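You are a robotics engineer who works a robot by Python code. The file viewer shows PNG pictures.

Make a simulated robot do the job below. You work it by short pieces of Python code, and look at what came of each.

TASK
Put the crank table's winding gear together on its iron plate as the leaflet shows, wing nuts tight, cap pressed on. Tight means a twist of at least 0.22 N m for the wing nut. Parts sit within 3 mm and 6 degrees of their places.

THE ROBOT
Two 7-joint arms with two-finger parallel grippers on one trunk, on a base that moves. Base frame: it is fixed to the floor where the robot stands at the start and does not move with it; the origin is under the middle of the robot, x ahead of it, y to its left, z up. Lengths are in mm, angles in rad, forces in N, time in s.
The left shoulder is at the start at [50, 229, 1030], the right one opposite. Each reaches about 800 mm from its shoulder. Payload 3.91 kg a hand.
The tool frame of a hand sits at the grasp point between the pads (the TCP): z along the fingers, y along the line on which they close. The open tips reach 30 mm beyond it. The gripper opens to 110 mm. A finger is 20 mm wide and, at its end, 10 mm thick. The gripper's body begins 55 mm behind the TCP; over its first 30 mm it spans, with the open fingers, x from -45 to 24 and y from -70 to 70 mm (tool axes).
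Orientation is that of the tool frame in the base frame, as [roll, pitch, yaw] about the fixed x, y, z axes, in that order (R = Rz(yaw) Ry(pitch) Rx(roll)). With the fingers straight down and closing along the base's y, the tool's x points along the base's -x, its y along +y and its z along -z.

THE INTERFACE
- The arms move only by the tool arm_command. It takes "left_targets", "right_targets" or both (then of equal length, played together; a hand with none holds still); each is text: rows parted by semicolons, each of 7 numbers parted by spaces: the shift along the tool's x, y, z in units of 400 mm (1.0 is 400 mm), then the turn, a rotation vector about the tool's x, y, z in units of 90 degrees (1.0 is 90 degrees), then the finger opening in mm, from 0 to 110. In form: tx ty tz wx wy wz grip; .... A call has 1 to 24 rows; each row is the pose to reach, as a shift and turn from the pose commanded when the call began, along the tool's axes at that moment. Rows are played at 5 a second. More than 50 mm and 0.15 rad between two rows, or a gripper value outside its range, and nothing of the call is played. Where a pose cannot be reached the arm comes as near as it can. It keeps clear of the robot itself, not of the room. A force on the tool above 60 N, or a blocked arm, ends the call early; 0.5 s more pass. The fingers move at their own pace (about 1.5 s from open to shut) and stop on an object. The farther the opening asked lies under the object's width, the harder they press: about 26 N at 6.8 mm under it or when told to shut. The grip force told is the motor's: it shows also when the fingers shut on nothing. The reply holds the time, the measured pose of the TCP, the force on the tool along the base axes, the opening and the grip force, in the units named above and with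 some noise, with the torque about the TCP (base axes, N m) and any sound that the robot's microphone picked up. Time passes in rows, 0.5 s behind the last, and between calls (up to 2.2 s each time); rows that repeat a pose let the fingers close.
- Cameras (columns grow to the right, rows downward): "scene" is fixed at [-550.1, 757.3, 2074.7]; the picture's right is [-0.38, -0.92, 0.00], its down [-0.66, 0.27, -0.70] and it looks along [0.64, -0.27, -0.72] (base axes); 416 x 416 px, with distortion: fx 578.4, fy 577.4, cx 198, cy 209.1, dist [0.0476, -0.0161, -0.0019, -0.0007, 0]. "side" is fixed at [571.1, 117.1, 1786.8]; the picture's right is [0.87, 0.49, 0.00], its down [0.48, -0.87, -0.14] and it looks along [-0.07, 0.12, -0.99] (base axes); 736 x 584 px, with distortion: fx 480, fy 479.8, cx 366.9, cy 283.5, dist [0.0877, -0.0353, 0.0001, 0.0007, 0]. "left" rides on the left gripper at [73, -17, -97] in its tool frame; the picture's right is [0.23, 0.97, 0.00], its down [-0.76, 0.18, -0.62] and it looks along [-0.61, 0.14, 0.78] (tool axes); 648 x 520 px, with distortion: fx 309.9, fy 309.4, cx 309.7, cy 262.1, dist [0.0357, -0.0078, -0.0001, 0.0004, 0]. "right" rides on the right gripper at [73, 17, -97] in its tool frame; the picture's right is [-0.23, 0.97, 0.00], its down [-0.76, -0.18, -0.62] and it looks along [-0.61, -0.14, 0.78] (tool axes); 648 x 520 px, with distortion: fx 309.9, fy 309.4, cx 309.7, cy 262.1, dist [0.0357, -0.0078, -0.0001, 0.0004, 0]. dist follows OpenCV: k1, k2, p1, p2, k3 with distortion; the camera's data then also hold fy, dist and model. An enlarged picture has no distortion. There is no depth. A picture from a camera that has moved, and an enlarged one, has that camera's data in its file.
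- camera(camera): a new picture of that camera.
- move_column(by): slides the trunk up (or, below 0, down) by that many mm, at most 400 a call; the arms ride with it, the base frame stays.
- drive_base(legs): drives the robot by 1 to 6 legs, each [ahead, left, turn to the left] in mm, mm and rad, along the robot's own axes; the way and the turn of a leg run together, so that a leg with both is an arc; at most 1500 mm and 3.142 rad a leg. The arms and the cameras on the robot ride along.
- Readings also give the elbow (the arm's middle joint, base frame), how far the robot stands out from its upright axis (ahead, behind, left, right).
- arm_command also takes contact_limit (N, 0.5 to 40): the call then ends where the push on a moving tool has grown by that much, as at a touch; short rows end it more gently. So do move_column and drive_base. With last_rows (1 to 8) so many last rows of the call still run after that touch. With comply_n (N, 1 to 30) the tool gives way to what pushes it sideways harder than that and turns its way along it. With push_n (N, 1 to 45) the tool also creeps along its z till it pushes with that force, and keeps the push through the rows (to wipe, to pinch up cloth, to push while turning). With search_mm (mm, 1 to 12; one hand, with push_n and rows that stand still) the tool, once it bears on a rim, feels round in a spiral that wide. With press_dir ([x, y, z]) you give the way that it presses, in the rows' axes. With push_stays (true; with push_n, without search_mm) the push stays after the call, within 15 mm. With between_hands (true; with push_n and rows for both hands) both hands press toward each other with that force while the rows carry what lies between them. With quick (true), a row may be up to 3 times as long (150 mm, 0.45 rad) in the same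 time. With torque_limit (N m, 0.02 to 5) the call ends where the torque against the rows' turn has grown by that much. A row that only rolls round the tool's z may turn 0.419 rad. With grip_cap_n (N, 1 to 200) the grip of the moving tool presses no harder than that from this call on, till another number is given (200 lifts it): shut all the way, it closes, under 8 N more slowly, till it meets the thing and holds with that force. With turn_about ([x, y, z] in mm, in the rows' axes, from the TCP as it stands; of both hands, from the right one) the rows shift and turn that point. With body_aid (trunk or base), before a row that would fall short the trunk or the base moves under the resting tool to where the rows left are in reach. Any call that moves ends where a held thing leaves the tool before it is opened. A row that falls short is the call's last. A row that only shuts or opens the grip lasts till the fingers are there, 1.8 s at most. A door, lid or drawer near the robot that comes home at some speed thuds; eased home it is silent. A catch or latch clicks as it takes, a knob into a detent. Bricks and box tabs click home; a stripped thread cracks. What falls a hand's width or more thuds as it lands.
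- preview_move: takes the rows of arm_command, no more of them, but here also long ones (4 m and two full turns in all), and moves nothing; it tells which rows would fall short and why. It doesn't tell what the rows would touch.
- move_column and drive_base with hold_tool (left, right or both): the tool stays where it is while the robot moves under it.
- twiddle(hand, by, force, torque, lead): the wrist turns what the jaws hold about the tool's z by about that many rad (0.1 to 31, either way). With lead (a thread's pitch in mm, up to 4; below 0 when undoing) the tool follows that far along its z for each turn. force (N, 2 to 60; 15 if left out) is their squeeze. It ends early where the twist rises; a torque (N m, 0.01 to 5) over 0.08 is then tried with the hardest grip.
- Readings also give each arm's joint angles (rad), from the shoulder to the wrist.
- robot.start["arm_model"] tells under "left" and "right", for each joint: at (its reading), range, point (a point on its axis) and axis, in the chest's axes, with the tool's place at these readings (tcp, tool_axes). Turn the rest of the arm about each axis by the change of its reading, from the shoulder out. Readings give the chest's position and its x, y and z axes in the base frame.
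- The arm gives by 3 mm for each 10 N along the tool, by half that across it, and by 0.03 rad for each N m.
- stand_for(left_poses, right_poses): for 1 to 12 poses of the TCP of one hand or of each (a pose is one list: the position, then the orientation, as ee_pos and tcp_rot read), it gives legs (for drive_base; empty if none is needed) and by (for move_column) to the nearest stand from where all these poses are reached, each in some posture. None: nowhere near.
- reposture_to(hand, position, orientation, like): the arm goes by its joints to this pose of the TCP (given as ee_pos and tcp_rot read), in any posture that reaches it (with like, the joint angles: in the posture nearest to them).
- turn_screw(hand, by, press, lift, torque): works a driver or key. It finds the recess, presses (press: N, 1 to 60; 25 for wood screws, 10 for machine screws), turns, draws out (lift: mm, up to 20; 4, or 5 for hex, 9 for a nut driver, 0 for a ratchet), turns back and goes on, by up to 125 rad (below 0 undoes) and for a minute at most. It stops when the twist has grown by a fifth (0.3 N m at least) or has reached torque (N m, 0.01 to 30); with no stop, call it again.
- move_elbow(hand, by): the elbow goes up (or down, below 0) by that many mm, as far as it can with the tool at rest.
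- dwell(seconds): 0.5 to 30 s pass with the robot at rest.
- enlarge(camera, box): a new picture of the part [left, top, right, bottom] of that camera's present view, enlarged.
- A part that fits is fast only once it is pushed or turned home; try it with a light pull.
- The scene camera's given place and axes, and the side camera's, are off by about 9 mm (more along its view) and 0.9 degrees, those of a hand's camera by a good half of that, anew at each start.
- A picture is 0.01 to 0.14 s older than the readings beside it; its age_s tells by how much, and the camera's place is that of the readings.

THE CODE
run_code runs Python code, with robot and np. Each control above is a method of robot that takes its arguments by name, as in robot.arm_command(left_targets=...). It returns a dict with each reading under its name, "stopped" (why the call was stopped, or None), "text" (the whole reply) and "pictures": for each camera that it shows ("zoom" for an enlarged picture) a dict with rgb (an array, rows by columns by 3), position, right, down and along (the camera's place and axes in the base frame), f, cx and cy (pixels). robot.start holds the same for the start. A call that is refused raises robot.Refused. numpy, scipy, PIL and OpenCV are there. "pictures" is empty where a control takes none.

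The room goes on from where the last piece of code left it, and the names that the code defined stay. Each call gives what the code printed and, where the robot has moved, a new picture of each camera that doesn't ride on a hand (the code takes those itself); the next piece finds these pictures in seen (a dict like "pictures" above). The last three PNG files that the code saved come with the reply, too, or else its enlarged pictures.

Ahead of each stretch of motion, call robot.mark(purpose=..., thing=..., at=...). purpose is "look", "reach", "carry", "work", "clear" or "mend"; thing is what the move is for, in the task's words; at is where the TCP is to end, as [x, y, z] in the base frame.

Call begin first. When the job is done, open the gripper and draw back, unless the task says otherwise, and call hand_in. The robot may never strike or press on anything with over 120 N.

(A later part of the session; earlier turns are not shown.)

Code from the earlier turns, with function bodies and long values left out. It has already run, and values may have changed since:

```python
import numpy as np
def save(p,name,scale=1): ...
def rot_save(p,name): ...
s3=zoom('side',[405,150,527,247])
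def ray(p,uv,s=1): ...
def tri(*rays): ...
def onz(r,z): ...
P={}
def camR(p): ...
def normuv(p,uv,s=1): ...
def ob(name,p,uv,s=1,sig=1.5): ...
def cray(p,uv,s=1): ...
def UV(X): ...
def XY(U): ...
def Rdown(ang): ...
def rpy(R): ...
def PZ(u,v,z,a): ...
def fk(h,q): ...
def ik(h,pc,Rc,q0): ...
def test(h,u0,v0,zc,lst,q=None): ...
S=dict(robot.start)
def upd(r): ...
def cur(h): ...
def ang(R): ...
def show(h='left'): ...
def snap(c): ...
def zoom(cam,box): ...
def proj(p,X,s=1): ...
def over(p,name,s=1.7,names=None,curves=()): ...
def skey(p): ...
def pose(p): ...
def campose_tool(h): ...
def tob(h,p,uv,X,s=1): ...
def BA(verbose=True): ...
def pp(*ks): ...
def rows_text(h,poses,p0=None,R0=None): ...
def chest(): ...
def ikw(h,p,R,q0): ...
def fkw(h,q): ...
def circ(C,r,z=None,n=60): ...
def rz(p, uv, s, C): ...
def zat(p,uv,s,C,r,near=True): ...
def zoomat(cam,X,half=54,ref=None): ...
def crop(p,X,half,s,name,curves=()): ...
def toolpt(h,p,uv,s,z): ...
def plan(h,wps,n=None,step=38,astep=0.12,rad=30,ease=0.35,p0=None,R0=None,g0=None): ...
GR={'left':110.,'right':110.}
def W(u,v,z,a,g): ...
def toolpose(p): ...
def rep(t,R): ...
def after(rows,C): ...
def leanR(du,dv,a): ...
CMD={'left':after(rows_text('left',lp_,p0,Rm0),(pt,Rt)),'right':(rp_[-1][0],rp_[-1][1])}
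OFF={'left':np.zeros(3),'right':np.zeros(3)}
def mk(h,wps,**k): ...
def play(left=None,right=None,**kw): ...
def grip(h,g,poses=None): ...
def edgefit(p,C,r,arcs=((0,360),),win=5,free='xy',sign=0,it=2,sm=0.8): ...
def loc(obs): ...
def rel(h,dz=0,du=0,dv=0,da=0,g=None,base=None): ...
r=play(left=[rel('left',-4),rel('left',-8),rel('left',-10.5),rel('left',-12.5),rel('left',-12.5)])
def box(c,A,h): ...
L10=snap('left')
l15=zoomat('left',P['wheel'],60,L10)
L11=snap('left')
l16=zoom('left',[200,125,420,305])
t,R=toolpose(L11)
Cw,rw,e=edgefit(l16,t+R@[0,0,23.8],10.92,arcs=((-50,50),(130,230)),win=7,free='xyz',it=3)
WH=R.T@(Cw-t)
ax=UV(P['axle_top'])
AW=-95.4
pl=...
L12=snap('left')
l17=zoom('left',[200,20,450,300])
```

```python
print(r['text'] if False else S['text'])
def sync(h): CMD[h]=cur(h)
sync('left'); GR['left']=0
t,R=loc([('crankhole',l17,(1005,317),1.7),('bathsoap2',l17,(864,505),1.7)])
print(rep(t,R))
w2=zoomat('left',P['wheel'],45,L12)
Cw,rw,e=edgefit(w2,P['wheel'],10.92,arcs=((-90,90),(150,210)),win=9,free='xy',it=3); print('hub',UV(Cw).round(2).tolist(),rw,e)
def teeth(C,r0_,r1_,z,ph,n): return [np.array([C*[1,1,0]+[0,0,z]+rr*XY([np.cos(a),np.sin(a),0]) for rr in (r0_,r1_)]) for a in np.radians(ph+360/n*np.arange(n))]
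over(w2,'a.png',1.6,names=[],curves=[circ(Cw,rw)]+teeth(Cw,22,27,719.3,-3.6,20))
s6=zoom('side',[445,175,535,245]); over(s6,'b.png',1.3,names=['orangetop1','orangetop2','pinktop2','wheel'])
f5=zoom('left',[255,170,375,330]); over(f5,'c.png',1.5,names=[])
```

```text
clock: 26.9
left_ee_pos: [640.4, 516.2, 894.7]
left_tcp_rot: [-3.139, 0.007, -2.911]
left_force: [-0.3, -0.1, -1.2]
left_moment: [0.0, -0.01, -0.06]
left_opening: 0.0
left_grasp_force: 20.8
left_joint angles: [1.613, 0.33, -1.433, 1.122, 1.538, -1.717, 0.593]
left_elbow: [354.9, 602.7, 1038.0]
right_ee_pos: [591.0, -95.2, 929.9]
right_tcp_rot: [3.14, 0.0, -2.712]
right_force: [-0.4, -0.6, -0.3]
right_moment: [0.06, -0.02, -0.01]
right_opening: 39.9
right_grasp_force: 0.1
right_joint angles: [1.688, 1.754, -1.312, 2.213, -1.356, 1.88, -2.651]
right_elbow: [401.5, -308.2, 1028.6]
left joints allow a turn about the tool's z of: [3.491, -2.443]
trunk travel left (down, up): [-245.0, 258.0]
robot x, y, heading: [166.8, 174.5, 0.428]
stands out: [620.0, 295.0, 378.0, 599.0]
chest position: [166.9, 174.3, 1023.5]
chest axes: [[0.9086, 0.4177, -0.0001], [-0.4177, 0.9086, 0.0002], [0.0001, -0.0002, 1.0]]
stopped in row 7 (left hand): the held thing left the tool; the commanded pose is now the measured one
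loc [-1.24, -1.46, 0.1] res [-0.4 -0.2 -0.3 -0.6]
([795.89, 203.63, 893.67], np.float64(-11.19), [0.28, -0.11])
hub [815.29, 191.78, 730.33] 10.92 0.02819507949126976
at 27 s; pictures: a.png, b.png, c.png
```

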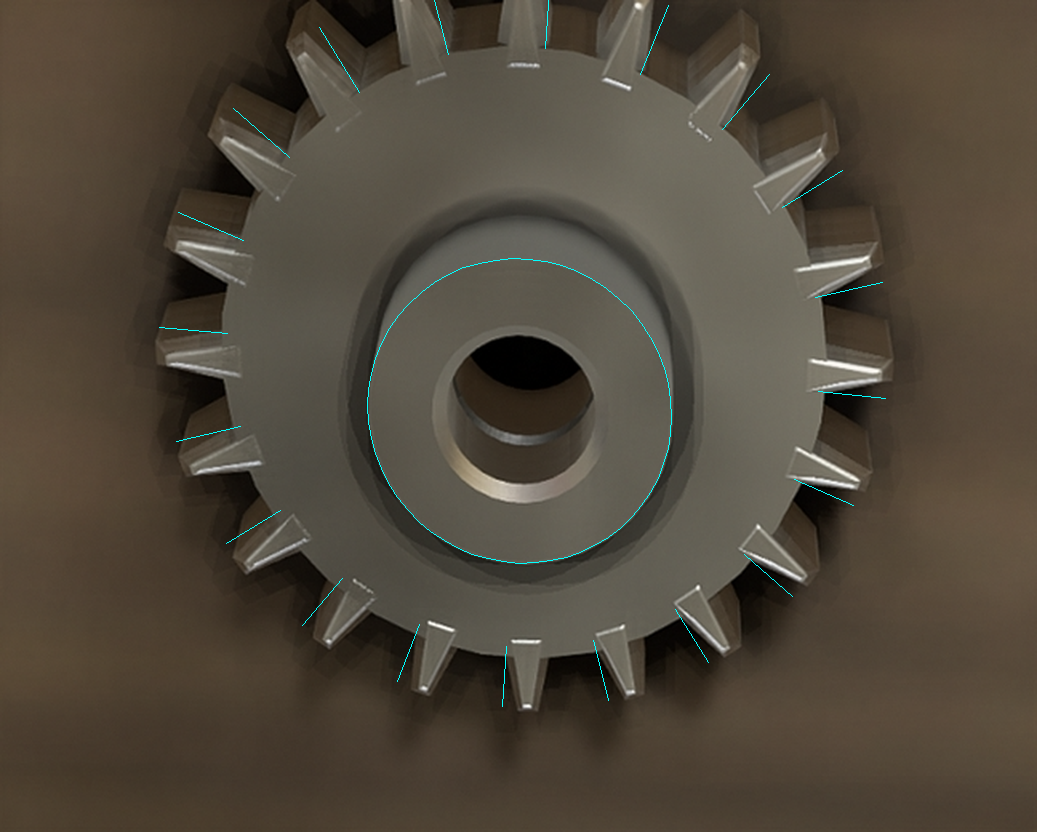

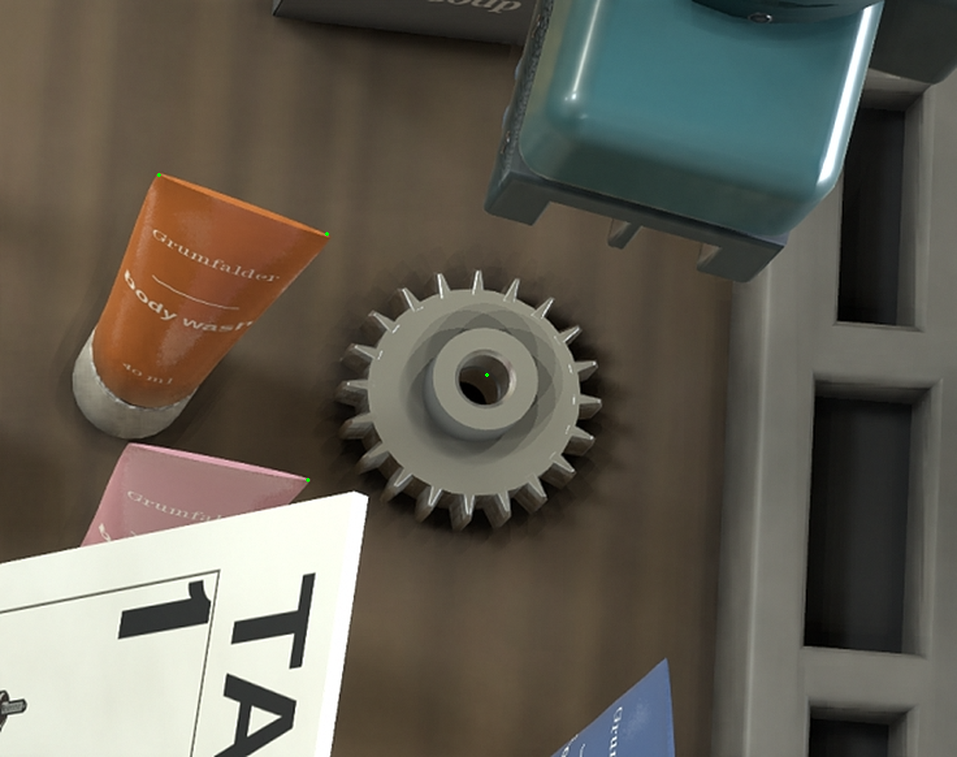

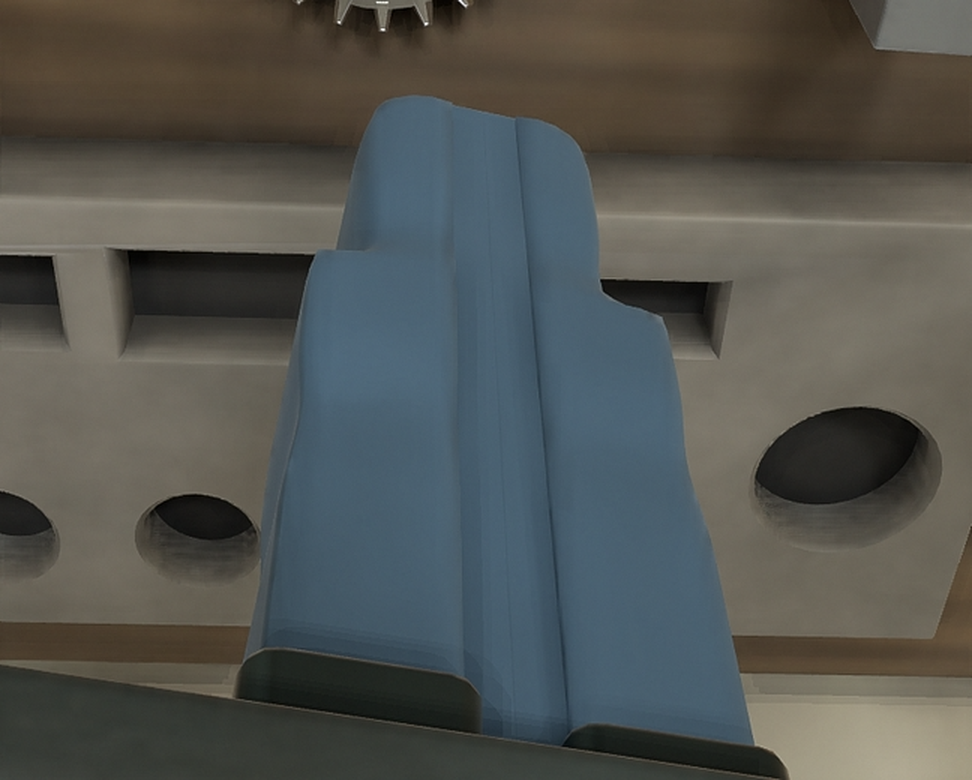

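```python
robot.mark(purpose='mend',thing='gear wheel',at=[float(x) for x in XY([815.3,191.8,753])])
OFF['left']=XY([0.3,0.8,0.3])
pl=mk('left',[W(815.3,191.8,865,0,36),W(815.3,191.8,753.0,0,34)],rad=15,step=30)
play(left=pl)
L13=snap('left'); l18=zoom('left',[200,125,420,305]); 
t,R=toolpose(L13); print(rep(t,R))
Cw,rw,e=edgefit(l18,t+R@[0,0,22.7],10.92,arcs=((-80,80),(130,230)),win=9,free='xyz',it=3); WH=R.T@(Cw-t); print('hub in tool',WH.round(2).tolist(),e)
over(l18,'a.png',1.6,names=[],curves=[circ(Cw,rw)])
```

```text
left t 29.0 uvz [814.17, 192.83, 754.5] a 0.42 lean(deg u,v) [-0.17, -0.04] open 34.2 grip 0.0 F [-0.2, 0.6, 0.5] M [0.017, 0.014, 0.01] q [1.382, 0.225, -1.48, 0.932, 1.396, -1.503, 0.709] stop None
["left joints allow a turn about the tool's z of: [3.665, -2.269]"]
([814.92, 191.77, 753.91], np.float64(0.4), [-0.22, -0.01])
hub in tool [-0.96, 0.61, 23.55] 0.034217472206361066
at 29 s; pictures: scene, side, a.png
```

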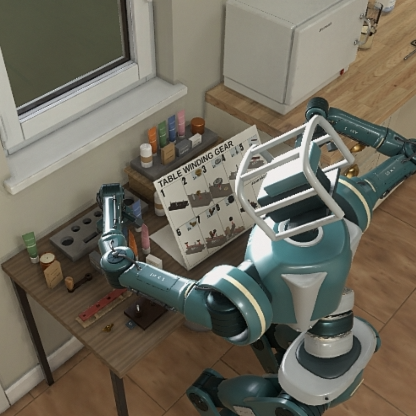

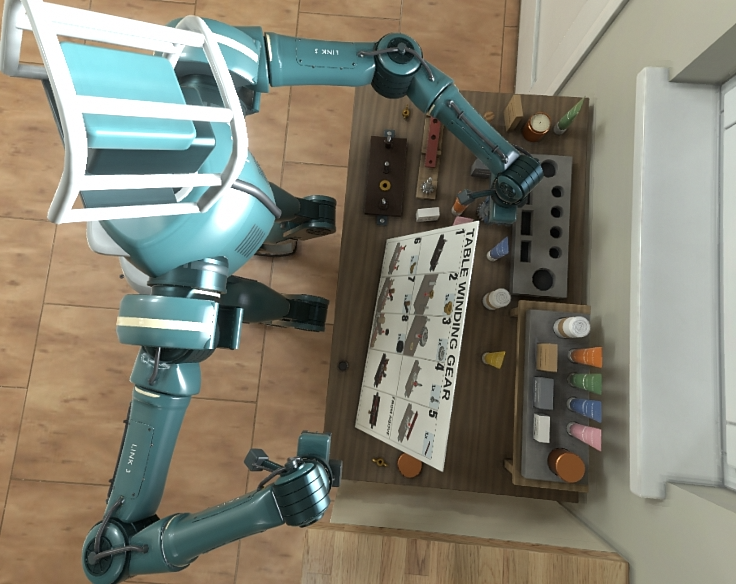

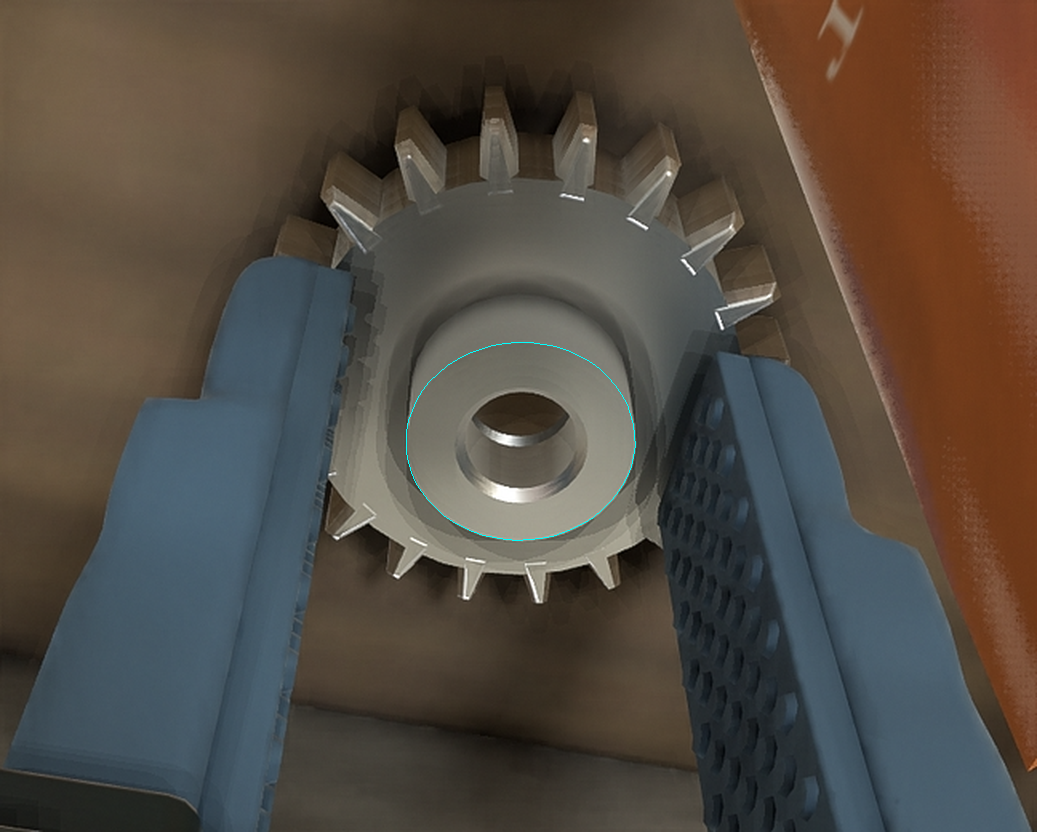

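```python
CMD['left']=(CMD['left'][0],leanR(-0.2,-0.03,0.4))
p=CMD['left'][0]+XY([0.9,0.5,-1.0]); R=Rdown(0)
pl=[(p,R,31),(p,R,0)]+[(p+[0,0,dz],R,0) for dz in (1.5,4,8,12,12,12,12)]
play(left=pl)
L14=snap('left'); l19=zoom('left',[200,125,420,305]); 
t,R=toolpose(L14); print(rep(t,R))
Cw,rw,e=edgefit(l19,t+R@[0,0,22.6],10.92,arcs=((-50,50),(130,230)),win=9,free='xyz',it=3); WH=R.T@(Cw-t); print('hub in tool',WH.round(2).tolist(),e)
over(l19,'a.png',1.6,names=[],curves=[circ(Cw,rw)])
```

```text
left t 31.1 uvz [815.35, 193.72, 764.2] a 0.02 lean(deg u,v) [0.23, 0.26] open 21.0 grip 25.6 F [0.6, -0.7, -1.6] M [0.002, -0.045, 0.01] q [1.396, 0.23, -1.473, 0.946, 1.393, -1.52, 0.705] stop None
["left joints allow a turn about the tool's z of: [3.665, -2.269]"]
([816.41, 193.33, 764.31], np.float64(-0.0), [0.17, 0.3])
hub in tool [-0.12, -0.06, 22.26] 0.029639940404115883
at 31 s; pictures: scene, side, a.png
```

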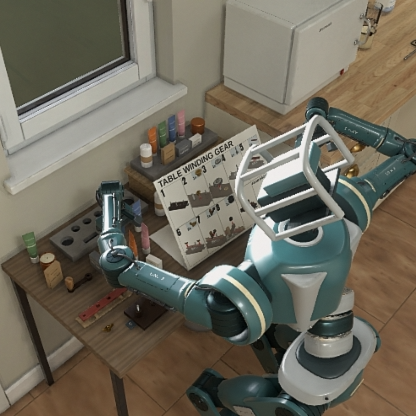

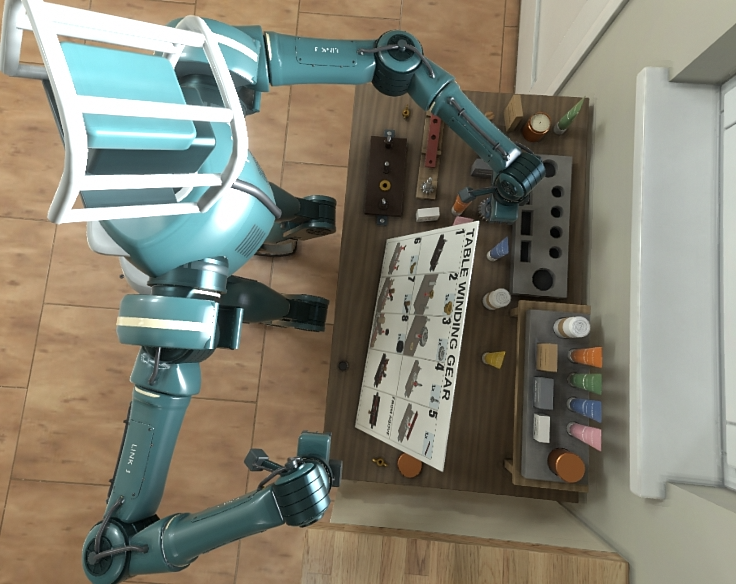

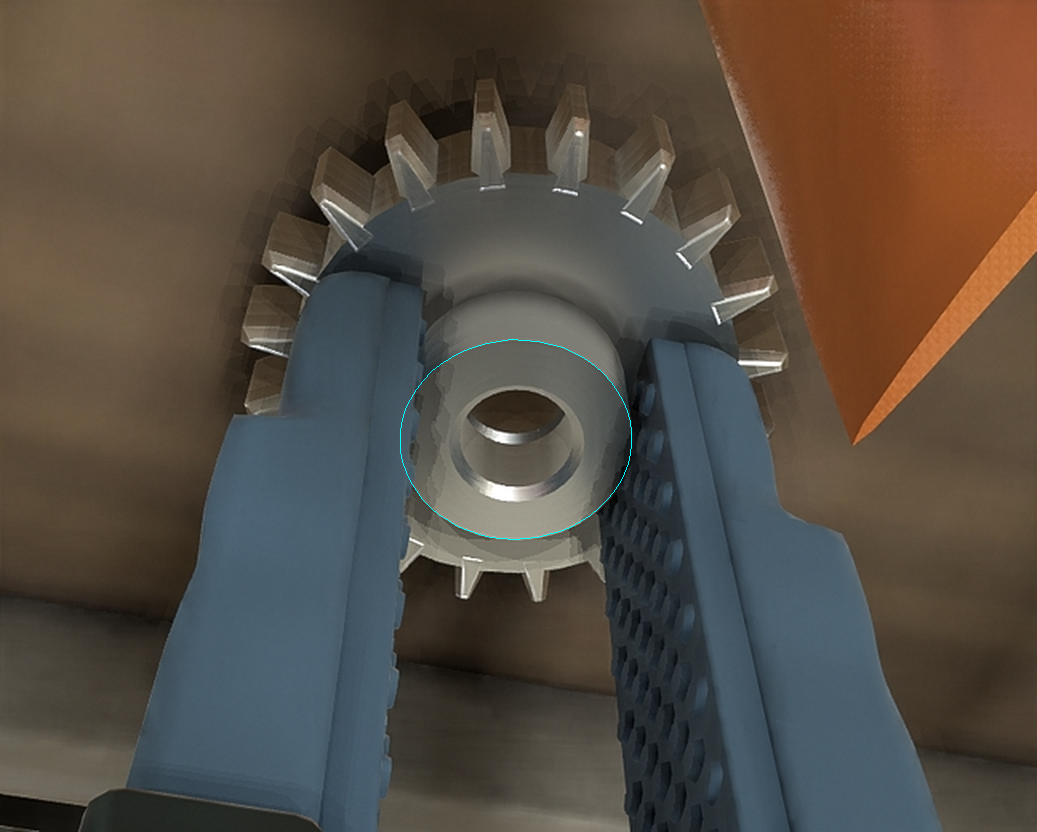

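```python
def phase(p,C,z,n,rr=(23,26)):
    T=None
tips=[(490,113),(578,122),(662,152),(730,213),(768,285),(780,363),(398,137),(325,182),(272,257),(250,335),(465,597),(540,599)]
T=np.array([UV(onz(cray(l19,uv,1.6),Cw[2]-11)) for uv in tips]); d_=T[:,:2]-UV(Cw)[:2]; a_=np.arctan2(d_[:,1],d_[:,0]); ph=np.degrees(np.angle(np.exp(20j*a_).mean())/20); print(np.linalg.norm(d_,axis=1),'phase',ph)
robot.mark(purpose='carry',thing='gear wheel',at=[float(x) for x in XY([ax[0],ax[1],768])])
OFF['left']=CMD['left'][0]-XY([815.7,192.6,764.3]); print(UV(OFF['left']))
pl=mk('left',[W(815.7,195,810,0,0),W(805,228,848,-12,0)],rad=15,step=16,astep=0.08)
print(len(pl)); play(left=pl)
def wheel_in_hand(name='a.png'):
    global Lw,lw
    Lw=snap('left'); lw=zoom('left',[200,125,420,305]); t,R=toolpose(Lw); a0=ang(R)
    Cw,rw,e=edgefit(lw,t+R@WH,10.92,arcs=((-50+a0,50+a0),(130+a0,230+a0)),win=9,free='xyz',it=3); print('hub in tool',(R.T@(Cw-t)).round(2).tolist(),e)
    over(lw,name,1.2,names=[],curves=[circ(Cw,rw)]); return R.T@(Cw-t)
wheel_in_hand()
```

```text
[27.4 27.1 27.2 26.9 26.6 26.5 27.3 27.3 26.7 26.5 27.1 27.1] phase 0.6022732856707924
[ 0.8  0.5 -0. ]
8
left t 33.2 uvz [806.25, 231.25, 846.8] a -12.01 lean(deg u,v) [0.05, -0.03] open 21.0 grip 26.1 F [-0.1, -0.8, -2.3] M [-0.009, 0.004, 0.02] q [1.518, 0.368, -1.426, 1.11, 1.47, -1.66, 0.52] stop None
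["left joints allow a turn about the tool's z of: [3.491, -2.443]"]
hub in tool [-0.17, -0.05, 22.35] 0.0020750173532322336
at 33 s; pictures: scene, side, a.png
```

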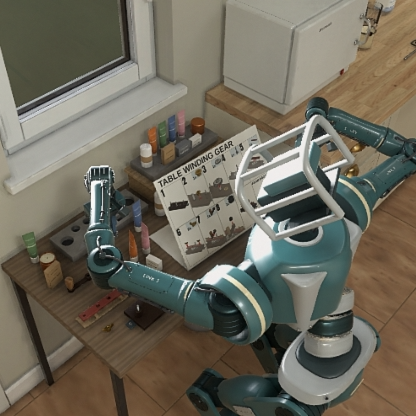

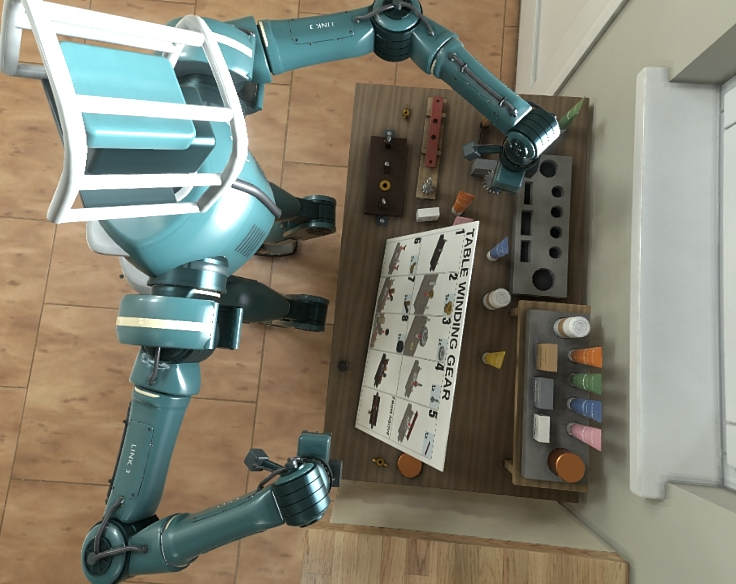

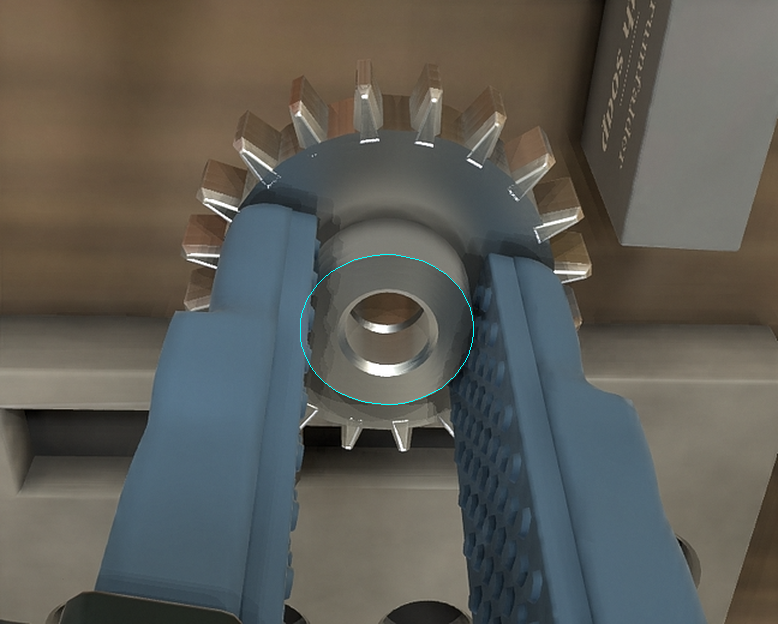

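```python
AW=-81.6
pl=mk('left',[W(770,256,852,-28,0),W(ax[0]+25,ax[1],852,-76,0),W(ax[0],ax[1],835,AW,0),W(ax[0],ax[1],808,AW,0)],rad=15,step=24,astep=0.1)
print(len(pl)); play(left=pl)
WH=wheel_in_hand('c.png')
L15=Lw; print(over(L15,'a.png',1.7))
```

```text
15
left t 36.5 uvz [576.38, 272.36, 807.8] a -81.81 lean(deg u,v) [0.1, 0.36] open 21.0 grip 26.0 F [-0.1, -0.6, -1.3] M [-0.022, -0.001, 0.01] q [1.382, 0.916, -1.466, 2.22, 1.449, -1.609, -0.136] stop None
["left joints allow a turn about the tool's z of: [2.793, -3.142]"]
hub in tool [-0.44, 0.03, 22.85] 0.038923663028250566
{'axle_top': (524, 334), 'bathsoap1': (1073, 452), 'br2': (1087, 10), 'br3': (948, 171), 'br4': (804, 339), 'bush': (876, 402), 'cap': (251, 766), 'facesoap': (703, 577), 'hole': (488, 377), 'leaf_br': (285, 815), 'nutB': (335, 846), 'orangetop1': (870, 772), 'orangetop2': (924, 795), 'piniontop': (752, 571), 'pinktop1': (766, 820), 'pinktop2': (828, 835), 'platecornerA2': (758, 92), 'platecornerB1': (353, 468), 'platecornerB2': (524, 513), 'screwB': (437, 500), 'studA_top': (621, 131), 'studB_top': (442, 541), 'wheel': (895, 588)}
at 37 s; pictures: scene, side, c.png, a.png
```

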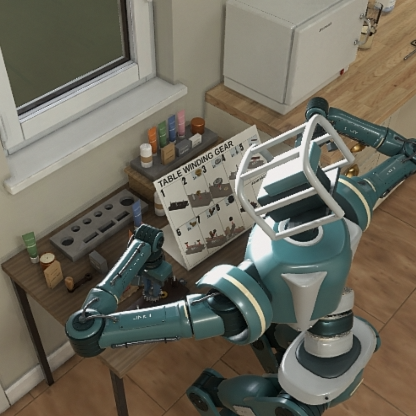

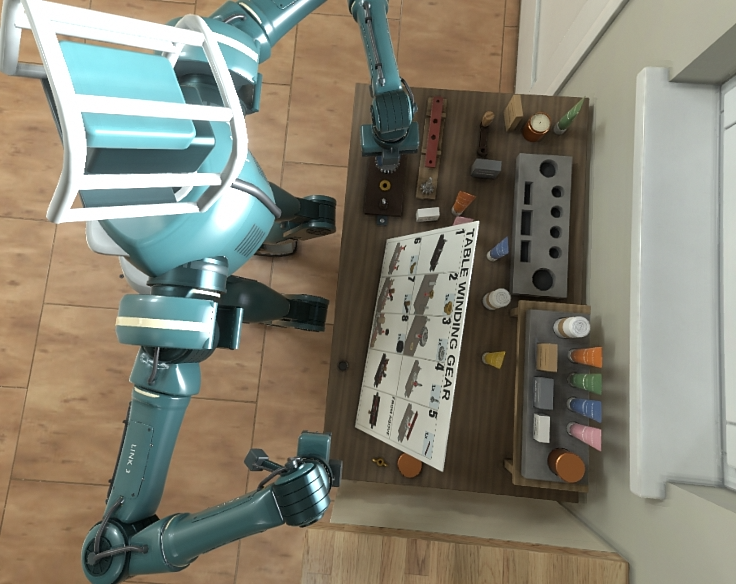

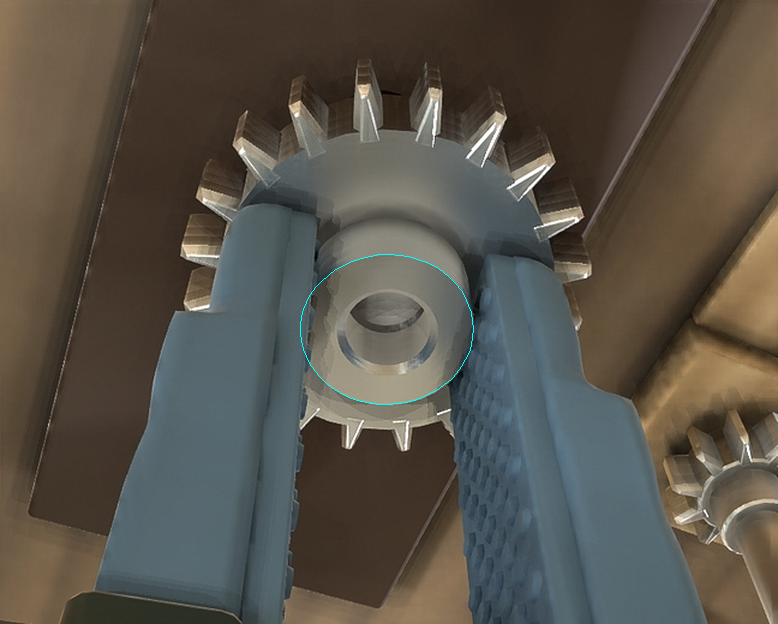

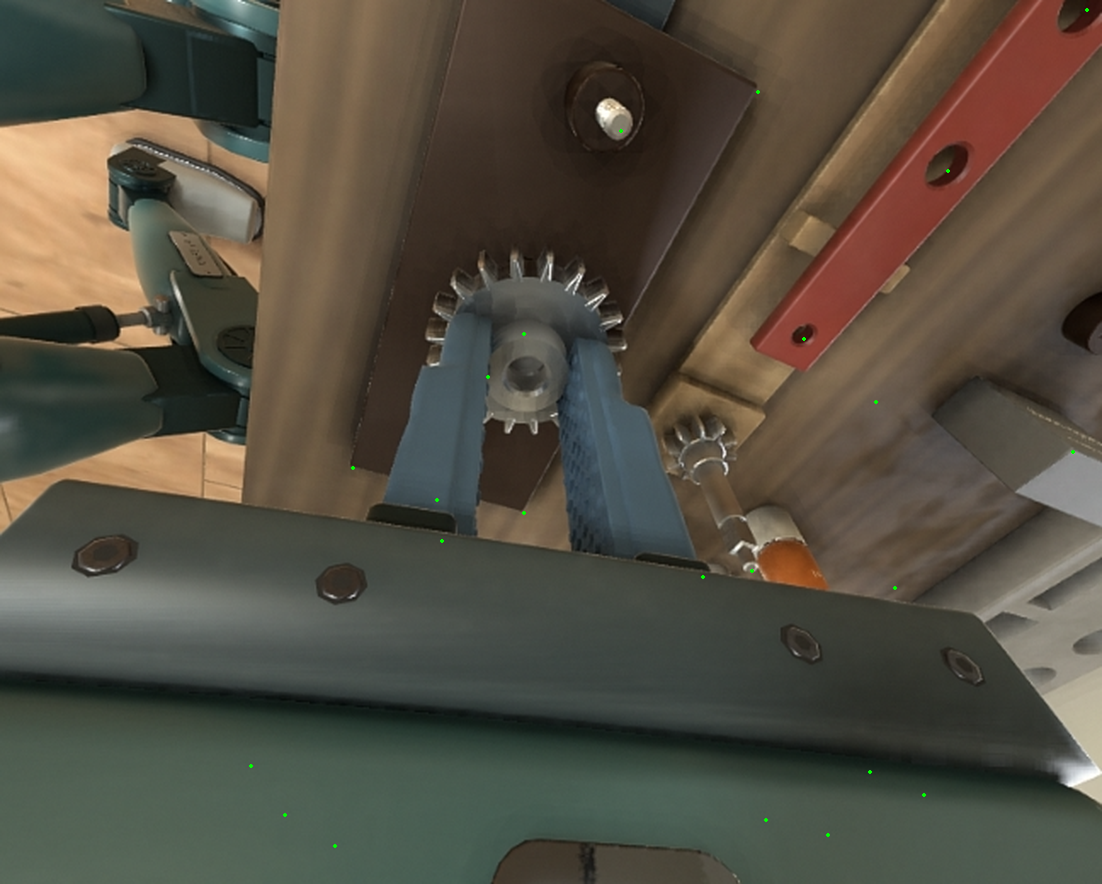

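```python
l20=zoom('left',[320,15,590,225]); print(over(l20,'a.png',1.7))
```

```text
{'br3': (967, 365), 'br4': (632, 763), 'platecornerA2': (516, 170), 'studA_top': (186, 260)}
at 37 s; pictures: a.png
```

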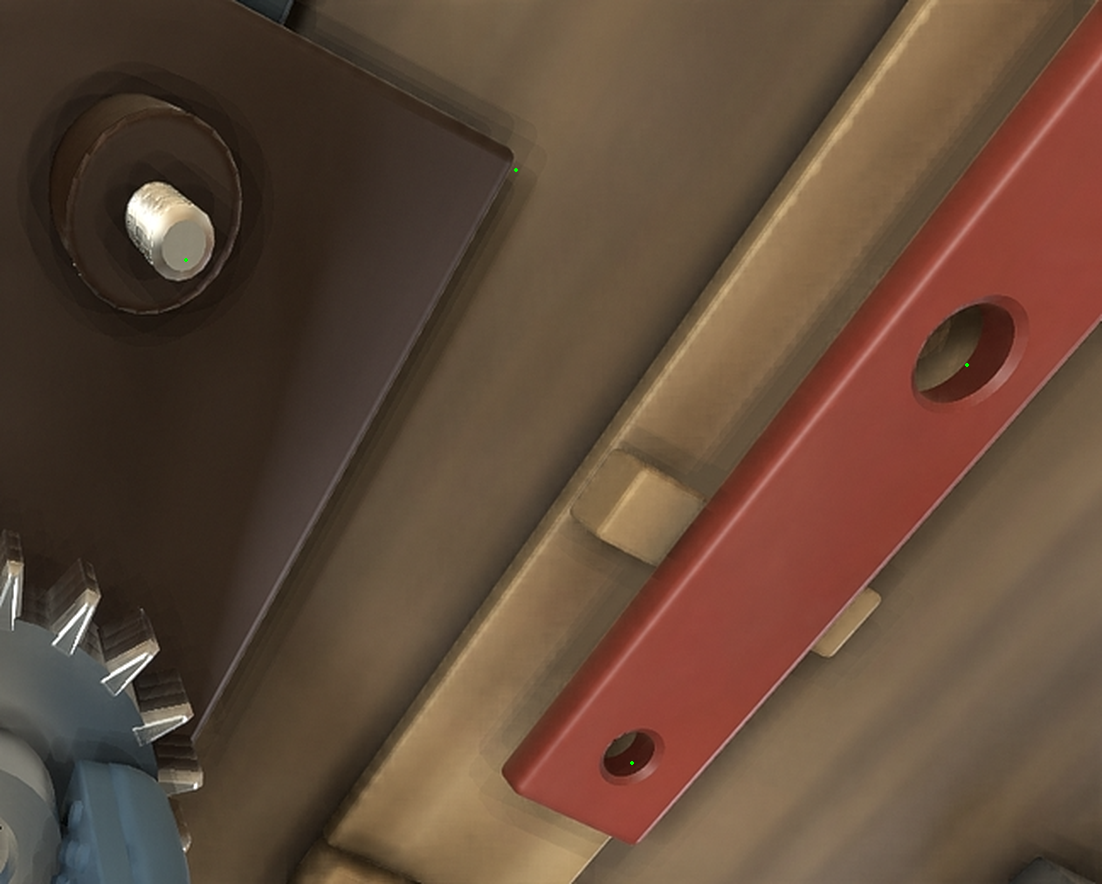

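```python
for k,uv in dict(studA_top=(185,246),platecornerA2=(512,159),br3=(969,355),br4=(631,756)).items(): ob(k,l20,uv,1.7,2)
ob('platecornerB1',lw,(29,515),1.2,2); ob('platecornerB2',lw,(378,606),1.2,2); ob('piniontop',L15,(751,567),1.7,1.5)
BA(); pp('hole','axle_top','studA_top','studB_top','piniontop','br1','br2','br3','br4')
t,R=toolpose(L15); print(rep(t,R),rep(*CMD['left']))
WH=np.array([-0.17,-0.05,22.35]); print('wheel bottom',UV(t+R@(WH+[0,0,21.3])).round(2).tolist())
```

```text
side [2.7 2.9 1.9] [-0.46, -0.35, -0.06]
scene [-1.9 -0.6 -6.8] [1.38, 0.49, -0.14]
left [-1.3  1.8  4.7] [-0.23, 0.61, 0.26]
right [-1.8  5.1 13.4] [-0.32, 0.16, 0.11]
rms 0.52 tool [ 0.5 -0.2  0.3  0.6  0.5 -0.2 -0.3  0.9 -0.5  0.   0.7  1.2 -0.3 -0.7 -0.3  1.2  2.   0.4 -0.2 -0.8 -1.2  0.6  1.2 -0.7  1.4 -0.2 -1.7 -0. ]
  out platecornerB1 right [3.8 1.1]
  hole [575.4, 232.53, 721.06]
  axle_top [575.4, 270.78, 755.77]
  studA_top [575.36, 328.63, 766.91]
  studB_top [575.42, 184.95, 766.99]
  piniontop [671.03, 233.3, 790.15]
  br1 [680.15, 437.05, 731.02]
  br2 [678.01, 389.65, 731.06]
  br3 [676.23, 351.04, 731.13]
  br4 [673.64, 293.11, 731.0]
([575.46, 271.9, 807.01], np.float64(-81.72), [0.11, 0.42]) ([576.31, 271.06, 808.0], np.float64(-81.6), [0.0, 0.0])
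wheel bottom [575.52, 272.05, 763.36]
at 37 s; pictures: none, as the robot has not moved
```

```python
CMD['left']=(CMD['left'][0],leanR(0.1,0.25,-81.65))
OFF['left']=CMD['left'][0]-t
ax=UV(P['axle_top']); Rd=Rdown(np.radians(AW)); e_=UV(Rd@WH)
pl=mk('left',[W(ax[0]-e_[0],ax[1]-e_[1],803,AW,0),W(ax[0]-e_[0],ax[1]-e_[1],767.6,AW,0)],n=9,rad=1.5)
r=play(left=pl,contact_limit=6)
wheel_in_hand('c.png'); print(over(Lw,'a.png',1.7))
```

```text
left t 39.2 uvz [576.43, 271.02, 769.0] a -81.75 lean(deg u,v) [0.05, -0.11] open 20.2 grip 26.1 F [-0.6, 0.3, 0.2] M [-0.015, 0.04, -0.01] q [1.312, 0.911, -1.531, 2.196, 1.346, -1.527, -0.145] stop stopped in row 9 (left hand): the force on the tool changed by as much as was asked; the commanded pose now lies on the row's line, as far along as the tool got
["left joints allow a turn about the tool's z of: [2.793, -3.142]", "stopped in row 9 (left hand): the force on the tool changed by as much as was asked; the commanded pose now lies on the row's line, as far along as the tool got"]
hub in tool [0.24, 0.04, 22.96] 0.08084401840717081
{'axle_top': (523, 392), 'br3': (1055, 192), 'br4': (858, 387), 'bush': (933, 453), 'cap': (231, 813), 'facesoap': (728, 646), 'hole': (481, 425), 'leaf_br': (271, 855), 'nutB': (325, 883), 'piniontop': (798, 672), 'platecornerA2': (817, 93), 'platecornerB1': (326, 522), 'platecornerB2': (523, 568), 'screwB': (424, 552), 'studA_top': (653, 150), 'studB_top': (426, 621), 'wheel': (940, 648)}
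at 39 s; pictures: scene, side, c.png, a.png
```

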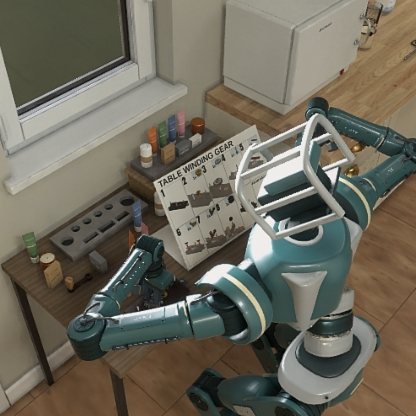

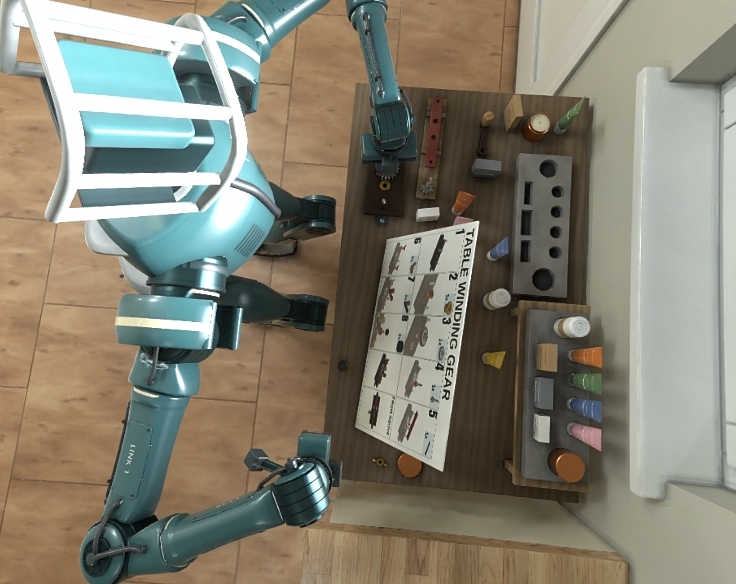

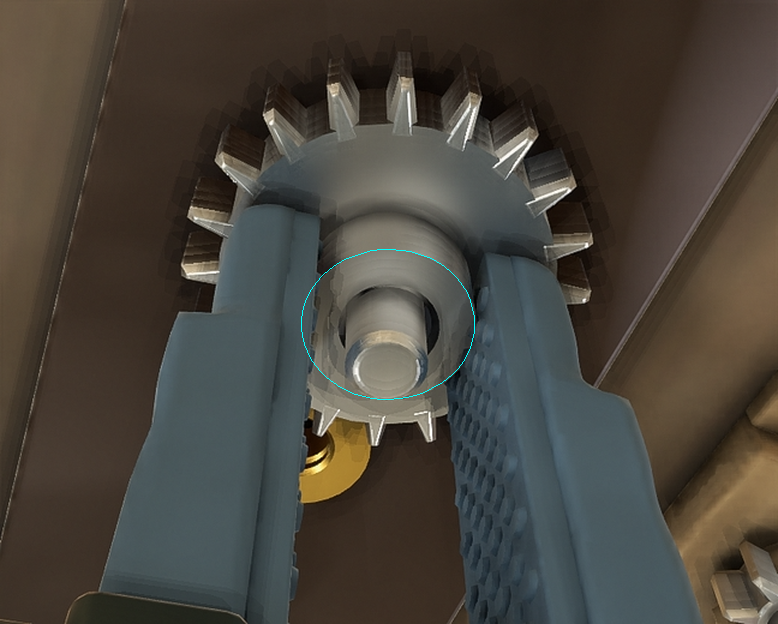

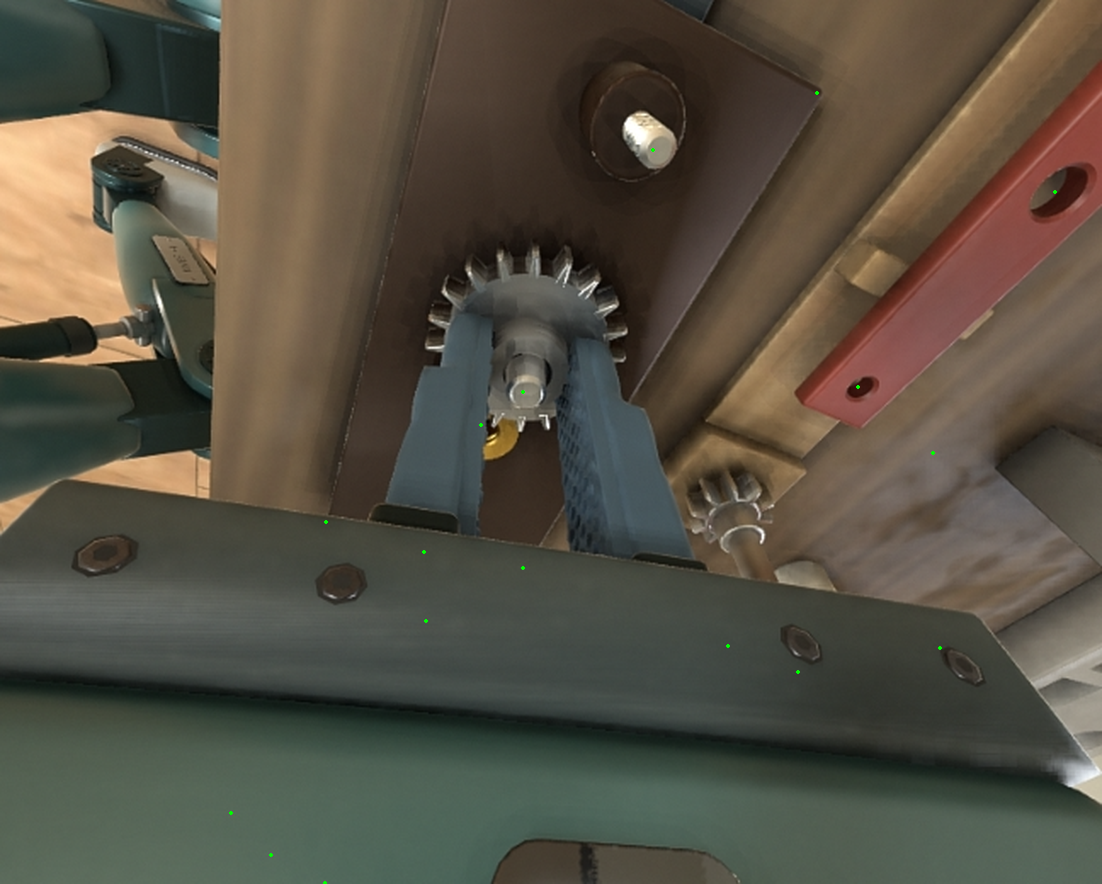

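```python
t,R=loc([('axle_top',lw,(387,369),1.2),('studA_top',Lw,(656,151),1.7),('br3',Lw,(1060,190),1.7),('br4',Lw,(862,387),1.7)]); print(rep(t,R),rep(*CMD['left']))
tips=[(339,87),(404,84),(471,97),(529,134),(572,185),(590,241),(588,296),(272,112),(222,157),(193,215),(185,272),(320,434),(375,444),(431,440)]
T=np.array([UV(onz(cray(lw,uv,1.2),733.6)) for uv in tips]); d_=T[:,:2]-ax[:2]; a_=np.arctan2(d_[:,1],d_[:,0]); ph=np.degrees(np.angle(np.exp(20j*a_).mean())/20); print(np.linalg.norm(d_,axis=1),'phase',ph)
```

```text
loc [-0.62, -0.39, 0.41] res [-0.7 -0.9  0.9 -0.2  0.1  1.3 -0.6  0.6]
([575.84, 270.49, 769.42], np.float64(-81.75), [0.12, -0.1]) ([576.28, 270.12, 768.59], np.float64(-81.6), [0.0, 0.0])
[26.1 26.  26.5 26.7 27.4 27.8 28.2 26.4 26.4 26.4 26.8 28.2 28.5 28.6] phase -1.2416798015012387
at 39 s; pictures: none, as the robot has not moved
```

```python
CMD['left']=(CMD['left'][0]+[0,0,1.0],CMD['left'][1])   # the call ended about 1 mm short of its last row
robot.mark(purpose='work',thing='gear wheel',at=[float(x) for x in XY([ax[0],ax[1],768])])
play(left=[rel('left',-0.8,da=-4),rel('left',-1.5,da=-7.8),rel('left',-1.5,da=-7.8),rel('left',-1.5,da=-7.8,g=32)])
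pn=UV(P['piniontop'])
robot.mark(purpose='reach',thing='pinion shaft',at=[float(x) for x in XY([pn[0],pn[1],785])])
OFF['left']=XY([0.4,-0.3,0.2])
pl=mk('left',[W(ax[0],ax[1],812,-90,32),W(610,268,836,-91,32)],rad=12,step=26)
play(left=pl)
L16=snap('left'); print(over(L16,'a.png',1.7))
l21=zoom('left',[130,120,440,330]); print(over(l21,'b.png',1.7))
```

```text
left t 40.2 uvz [575.52, 271.44, 770.1] a -89.6 lean(deg u,v) [0.09, -0.17] open 31.8 grip 0.2 F [-0.9, -0.3, 2.1] M [0.051, 0.065, 0.0] q [1.314, 0.911, -1.536, 2.196, 1.346, -1.524, -0.283] stop None
["left joints allow a turn about the tool's z of: [2.618, -3.316]"]
left t 41.5 uvz [609.73, 268.64, 836.0] a -91.09 lean(deg u,v) [0.03, -0.17] open 31.8 grip 0.1 F [0.2, -1.0, 0.2] M [0.04, 0.015, 0.04] q [1.442, 0.864, -1.426, 2.093, 1.522, -1.649, -0.375] stop None
["left joints allow a turn about the tool's z of: [2.618, -3.316]"]
{'axle_top': (425, 255), 'bathsoap1': (1008, 295), 'br3': (807, 23), 'br4': (712, 226), 'bush': (813, 285), 'cap': (314, 730), 'crankhole': (1061, 167), 'facesoap': (671, 486), 'hole': (428, 315), 'leaf_br': (357, 779), 'nutB': (409, 808), 'orangetop1': (821, 635), 'orangetop2': (890, 659), 'piniontop': (678, 453), 'pinktop1': (744, 703), 'pinktop2': (815, 717), 'platecornerB1': (330, 423), 'platecornerB2': (497, 449), 'screwB': (416, 448), 'studA_top': (439, 32), 'studB_top': (402, 469), 'wheel': (885, 482)}
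{'axle_top': (424, 172), 'br4': (1024, 113), 'facesoap': (941, 659), 'hole': (430, 298), 'piniontop': (956, 588), 'platecornerB1': (225, 526), 'platecornerB2': (574, 581), 'screwB': (404, 578), 'studB_top': (375, 623)}
at 42 s; pictures: scene, side, a.png, b.png
```

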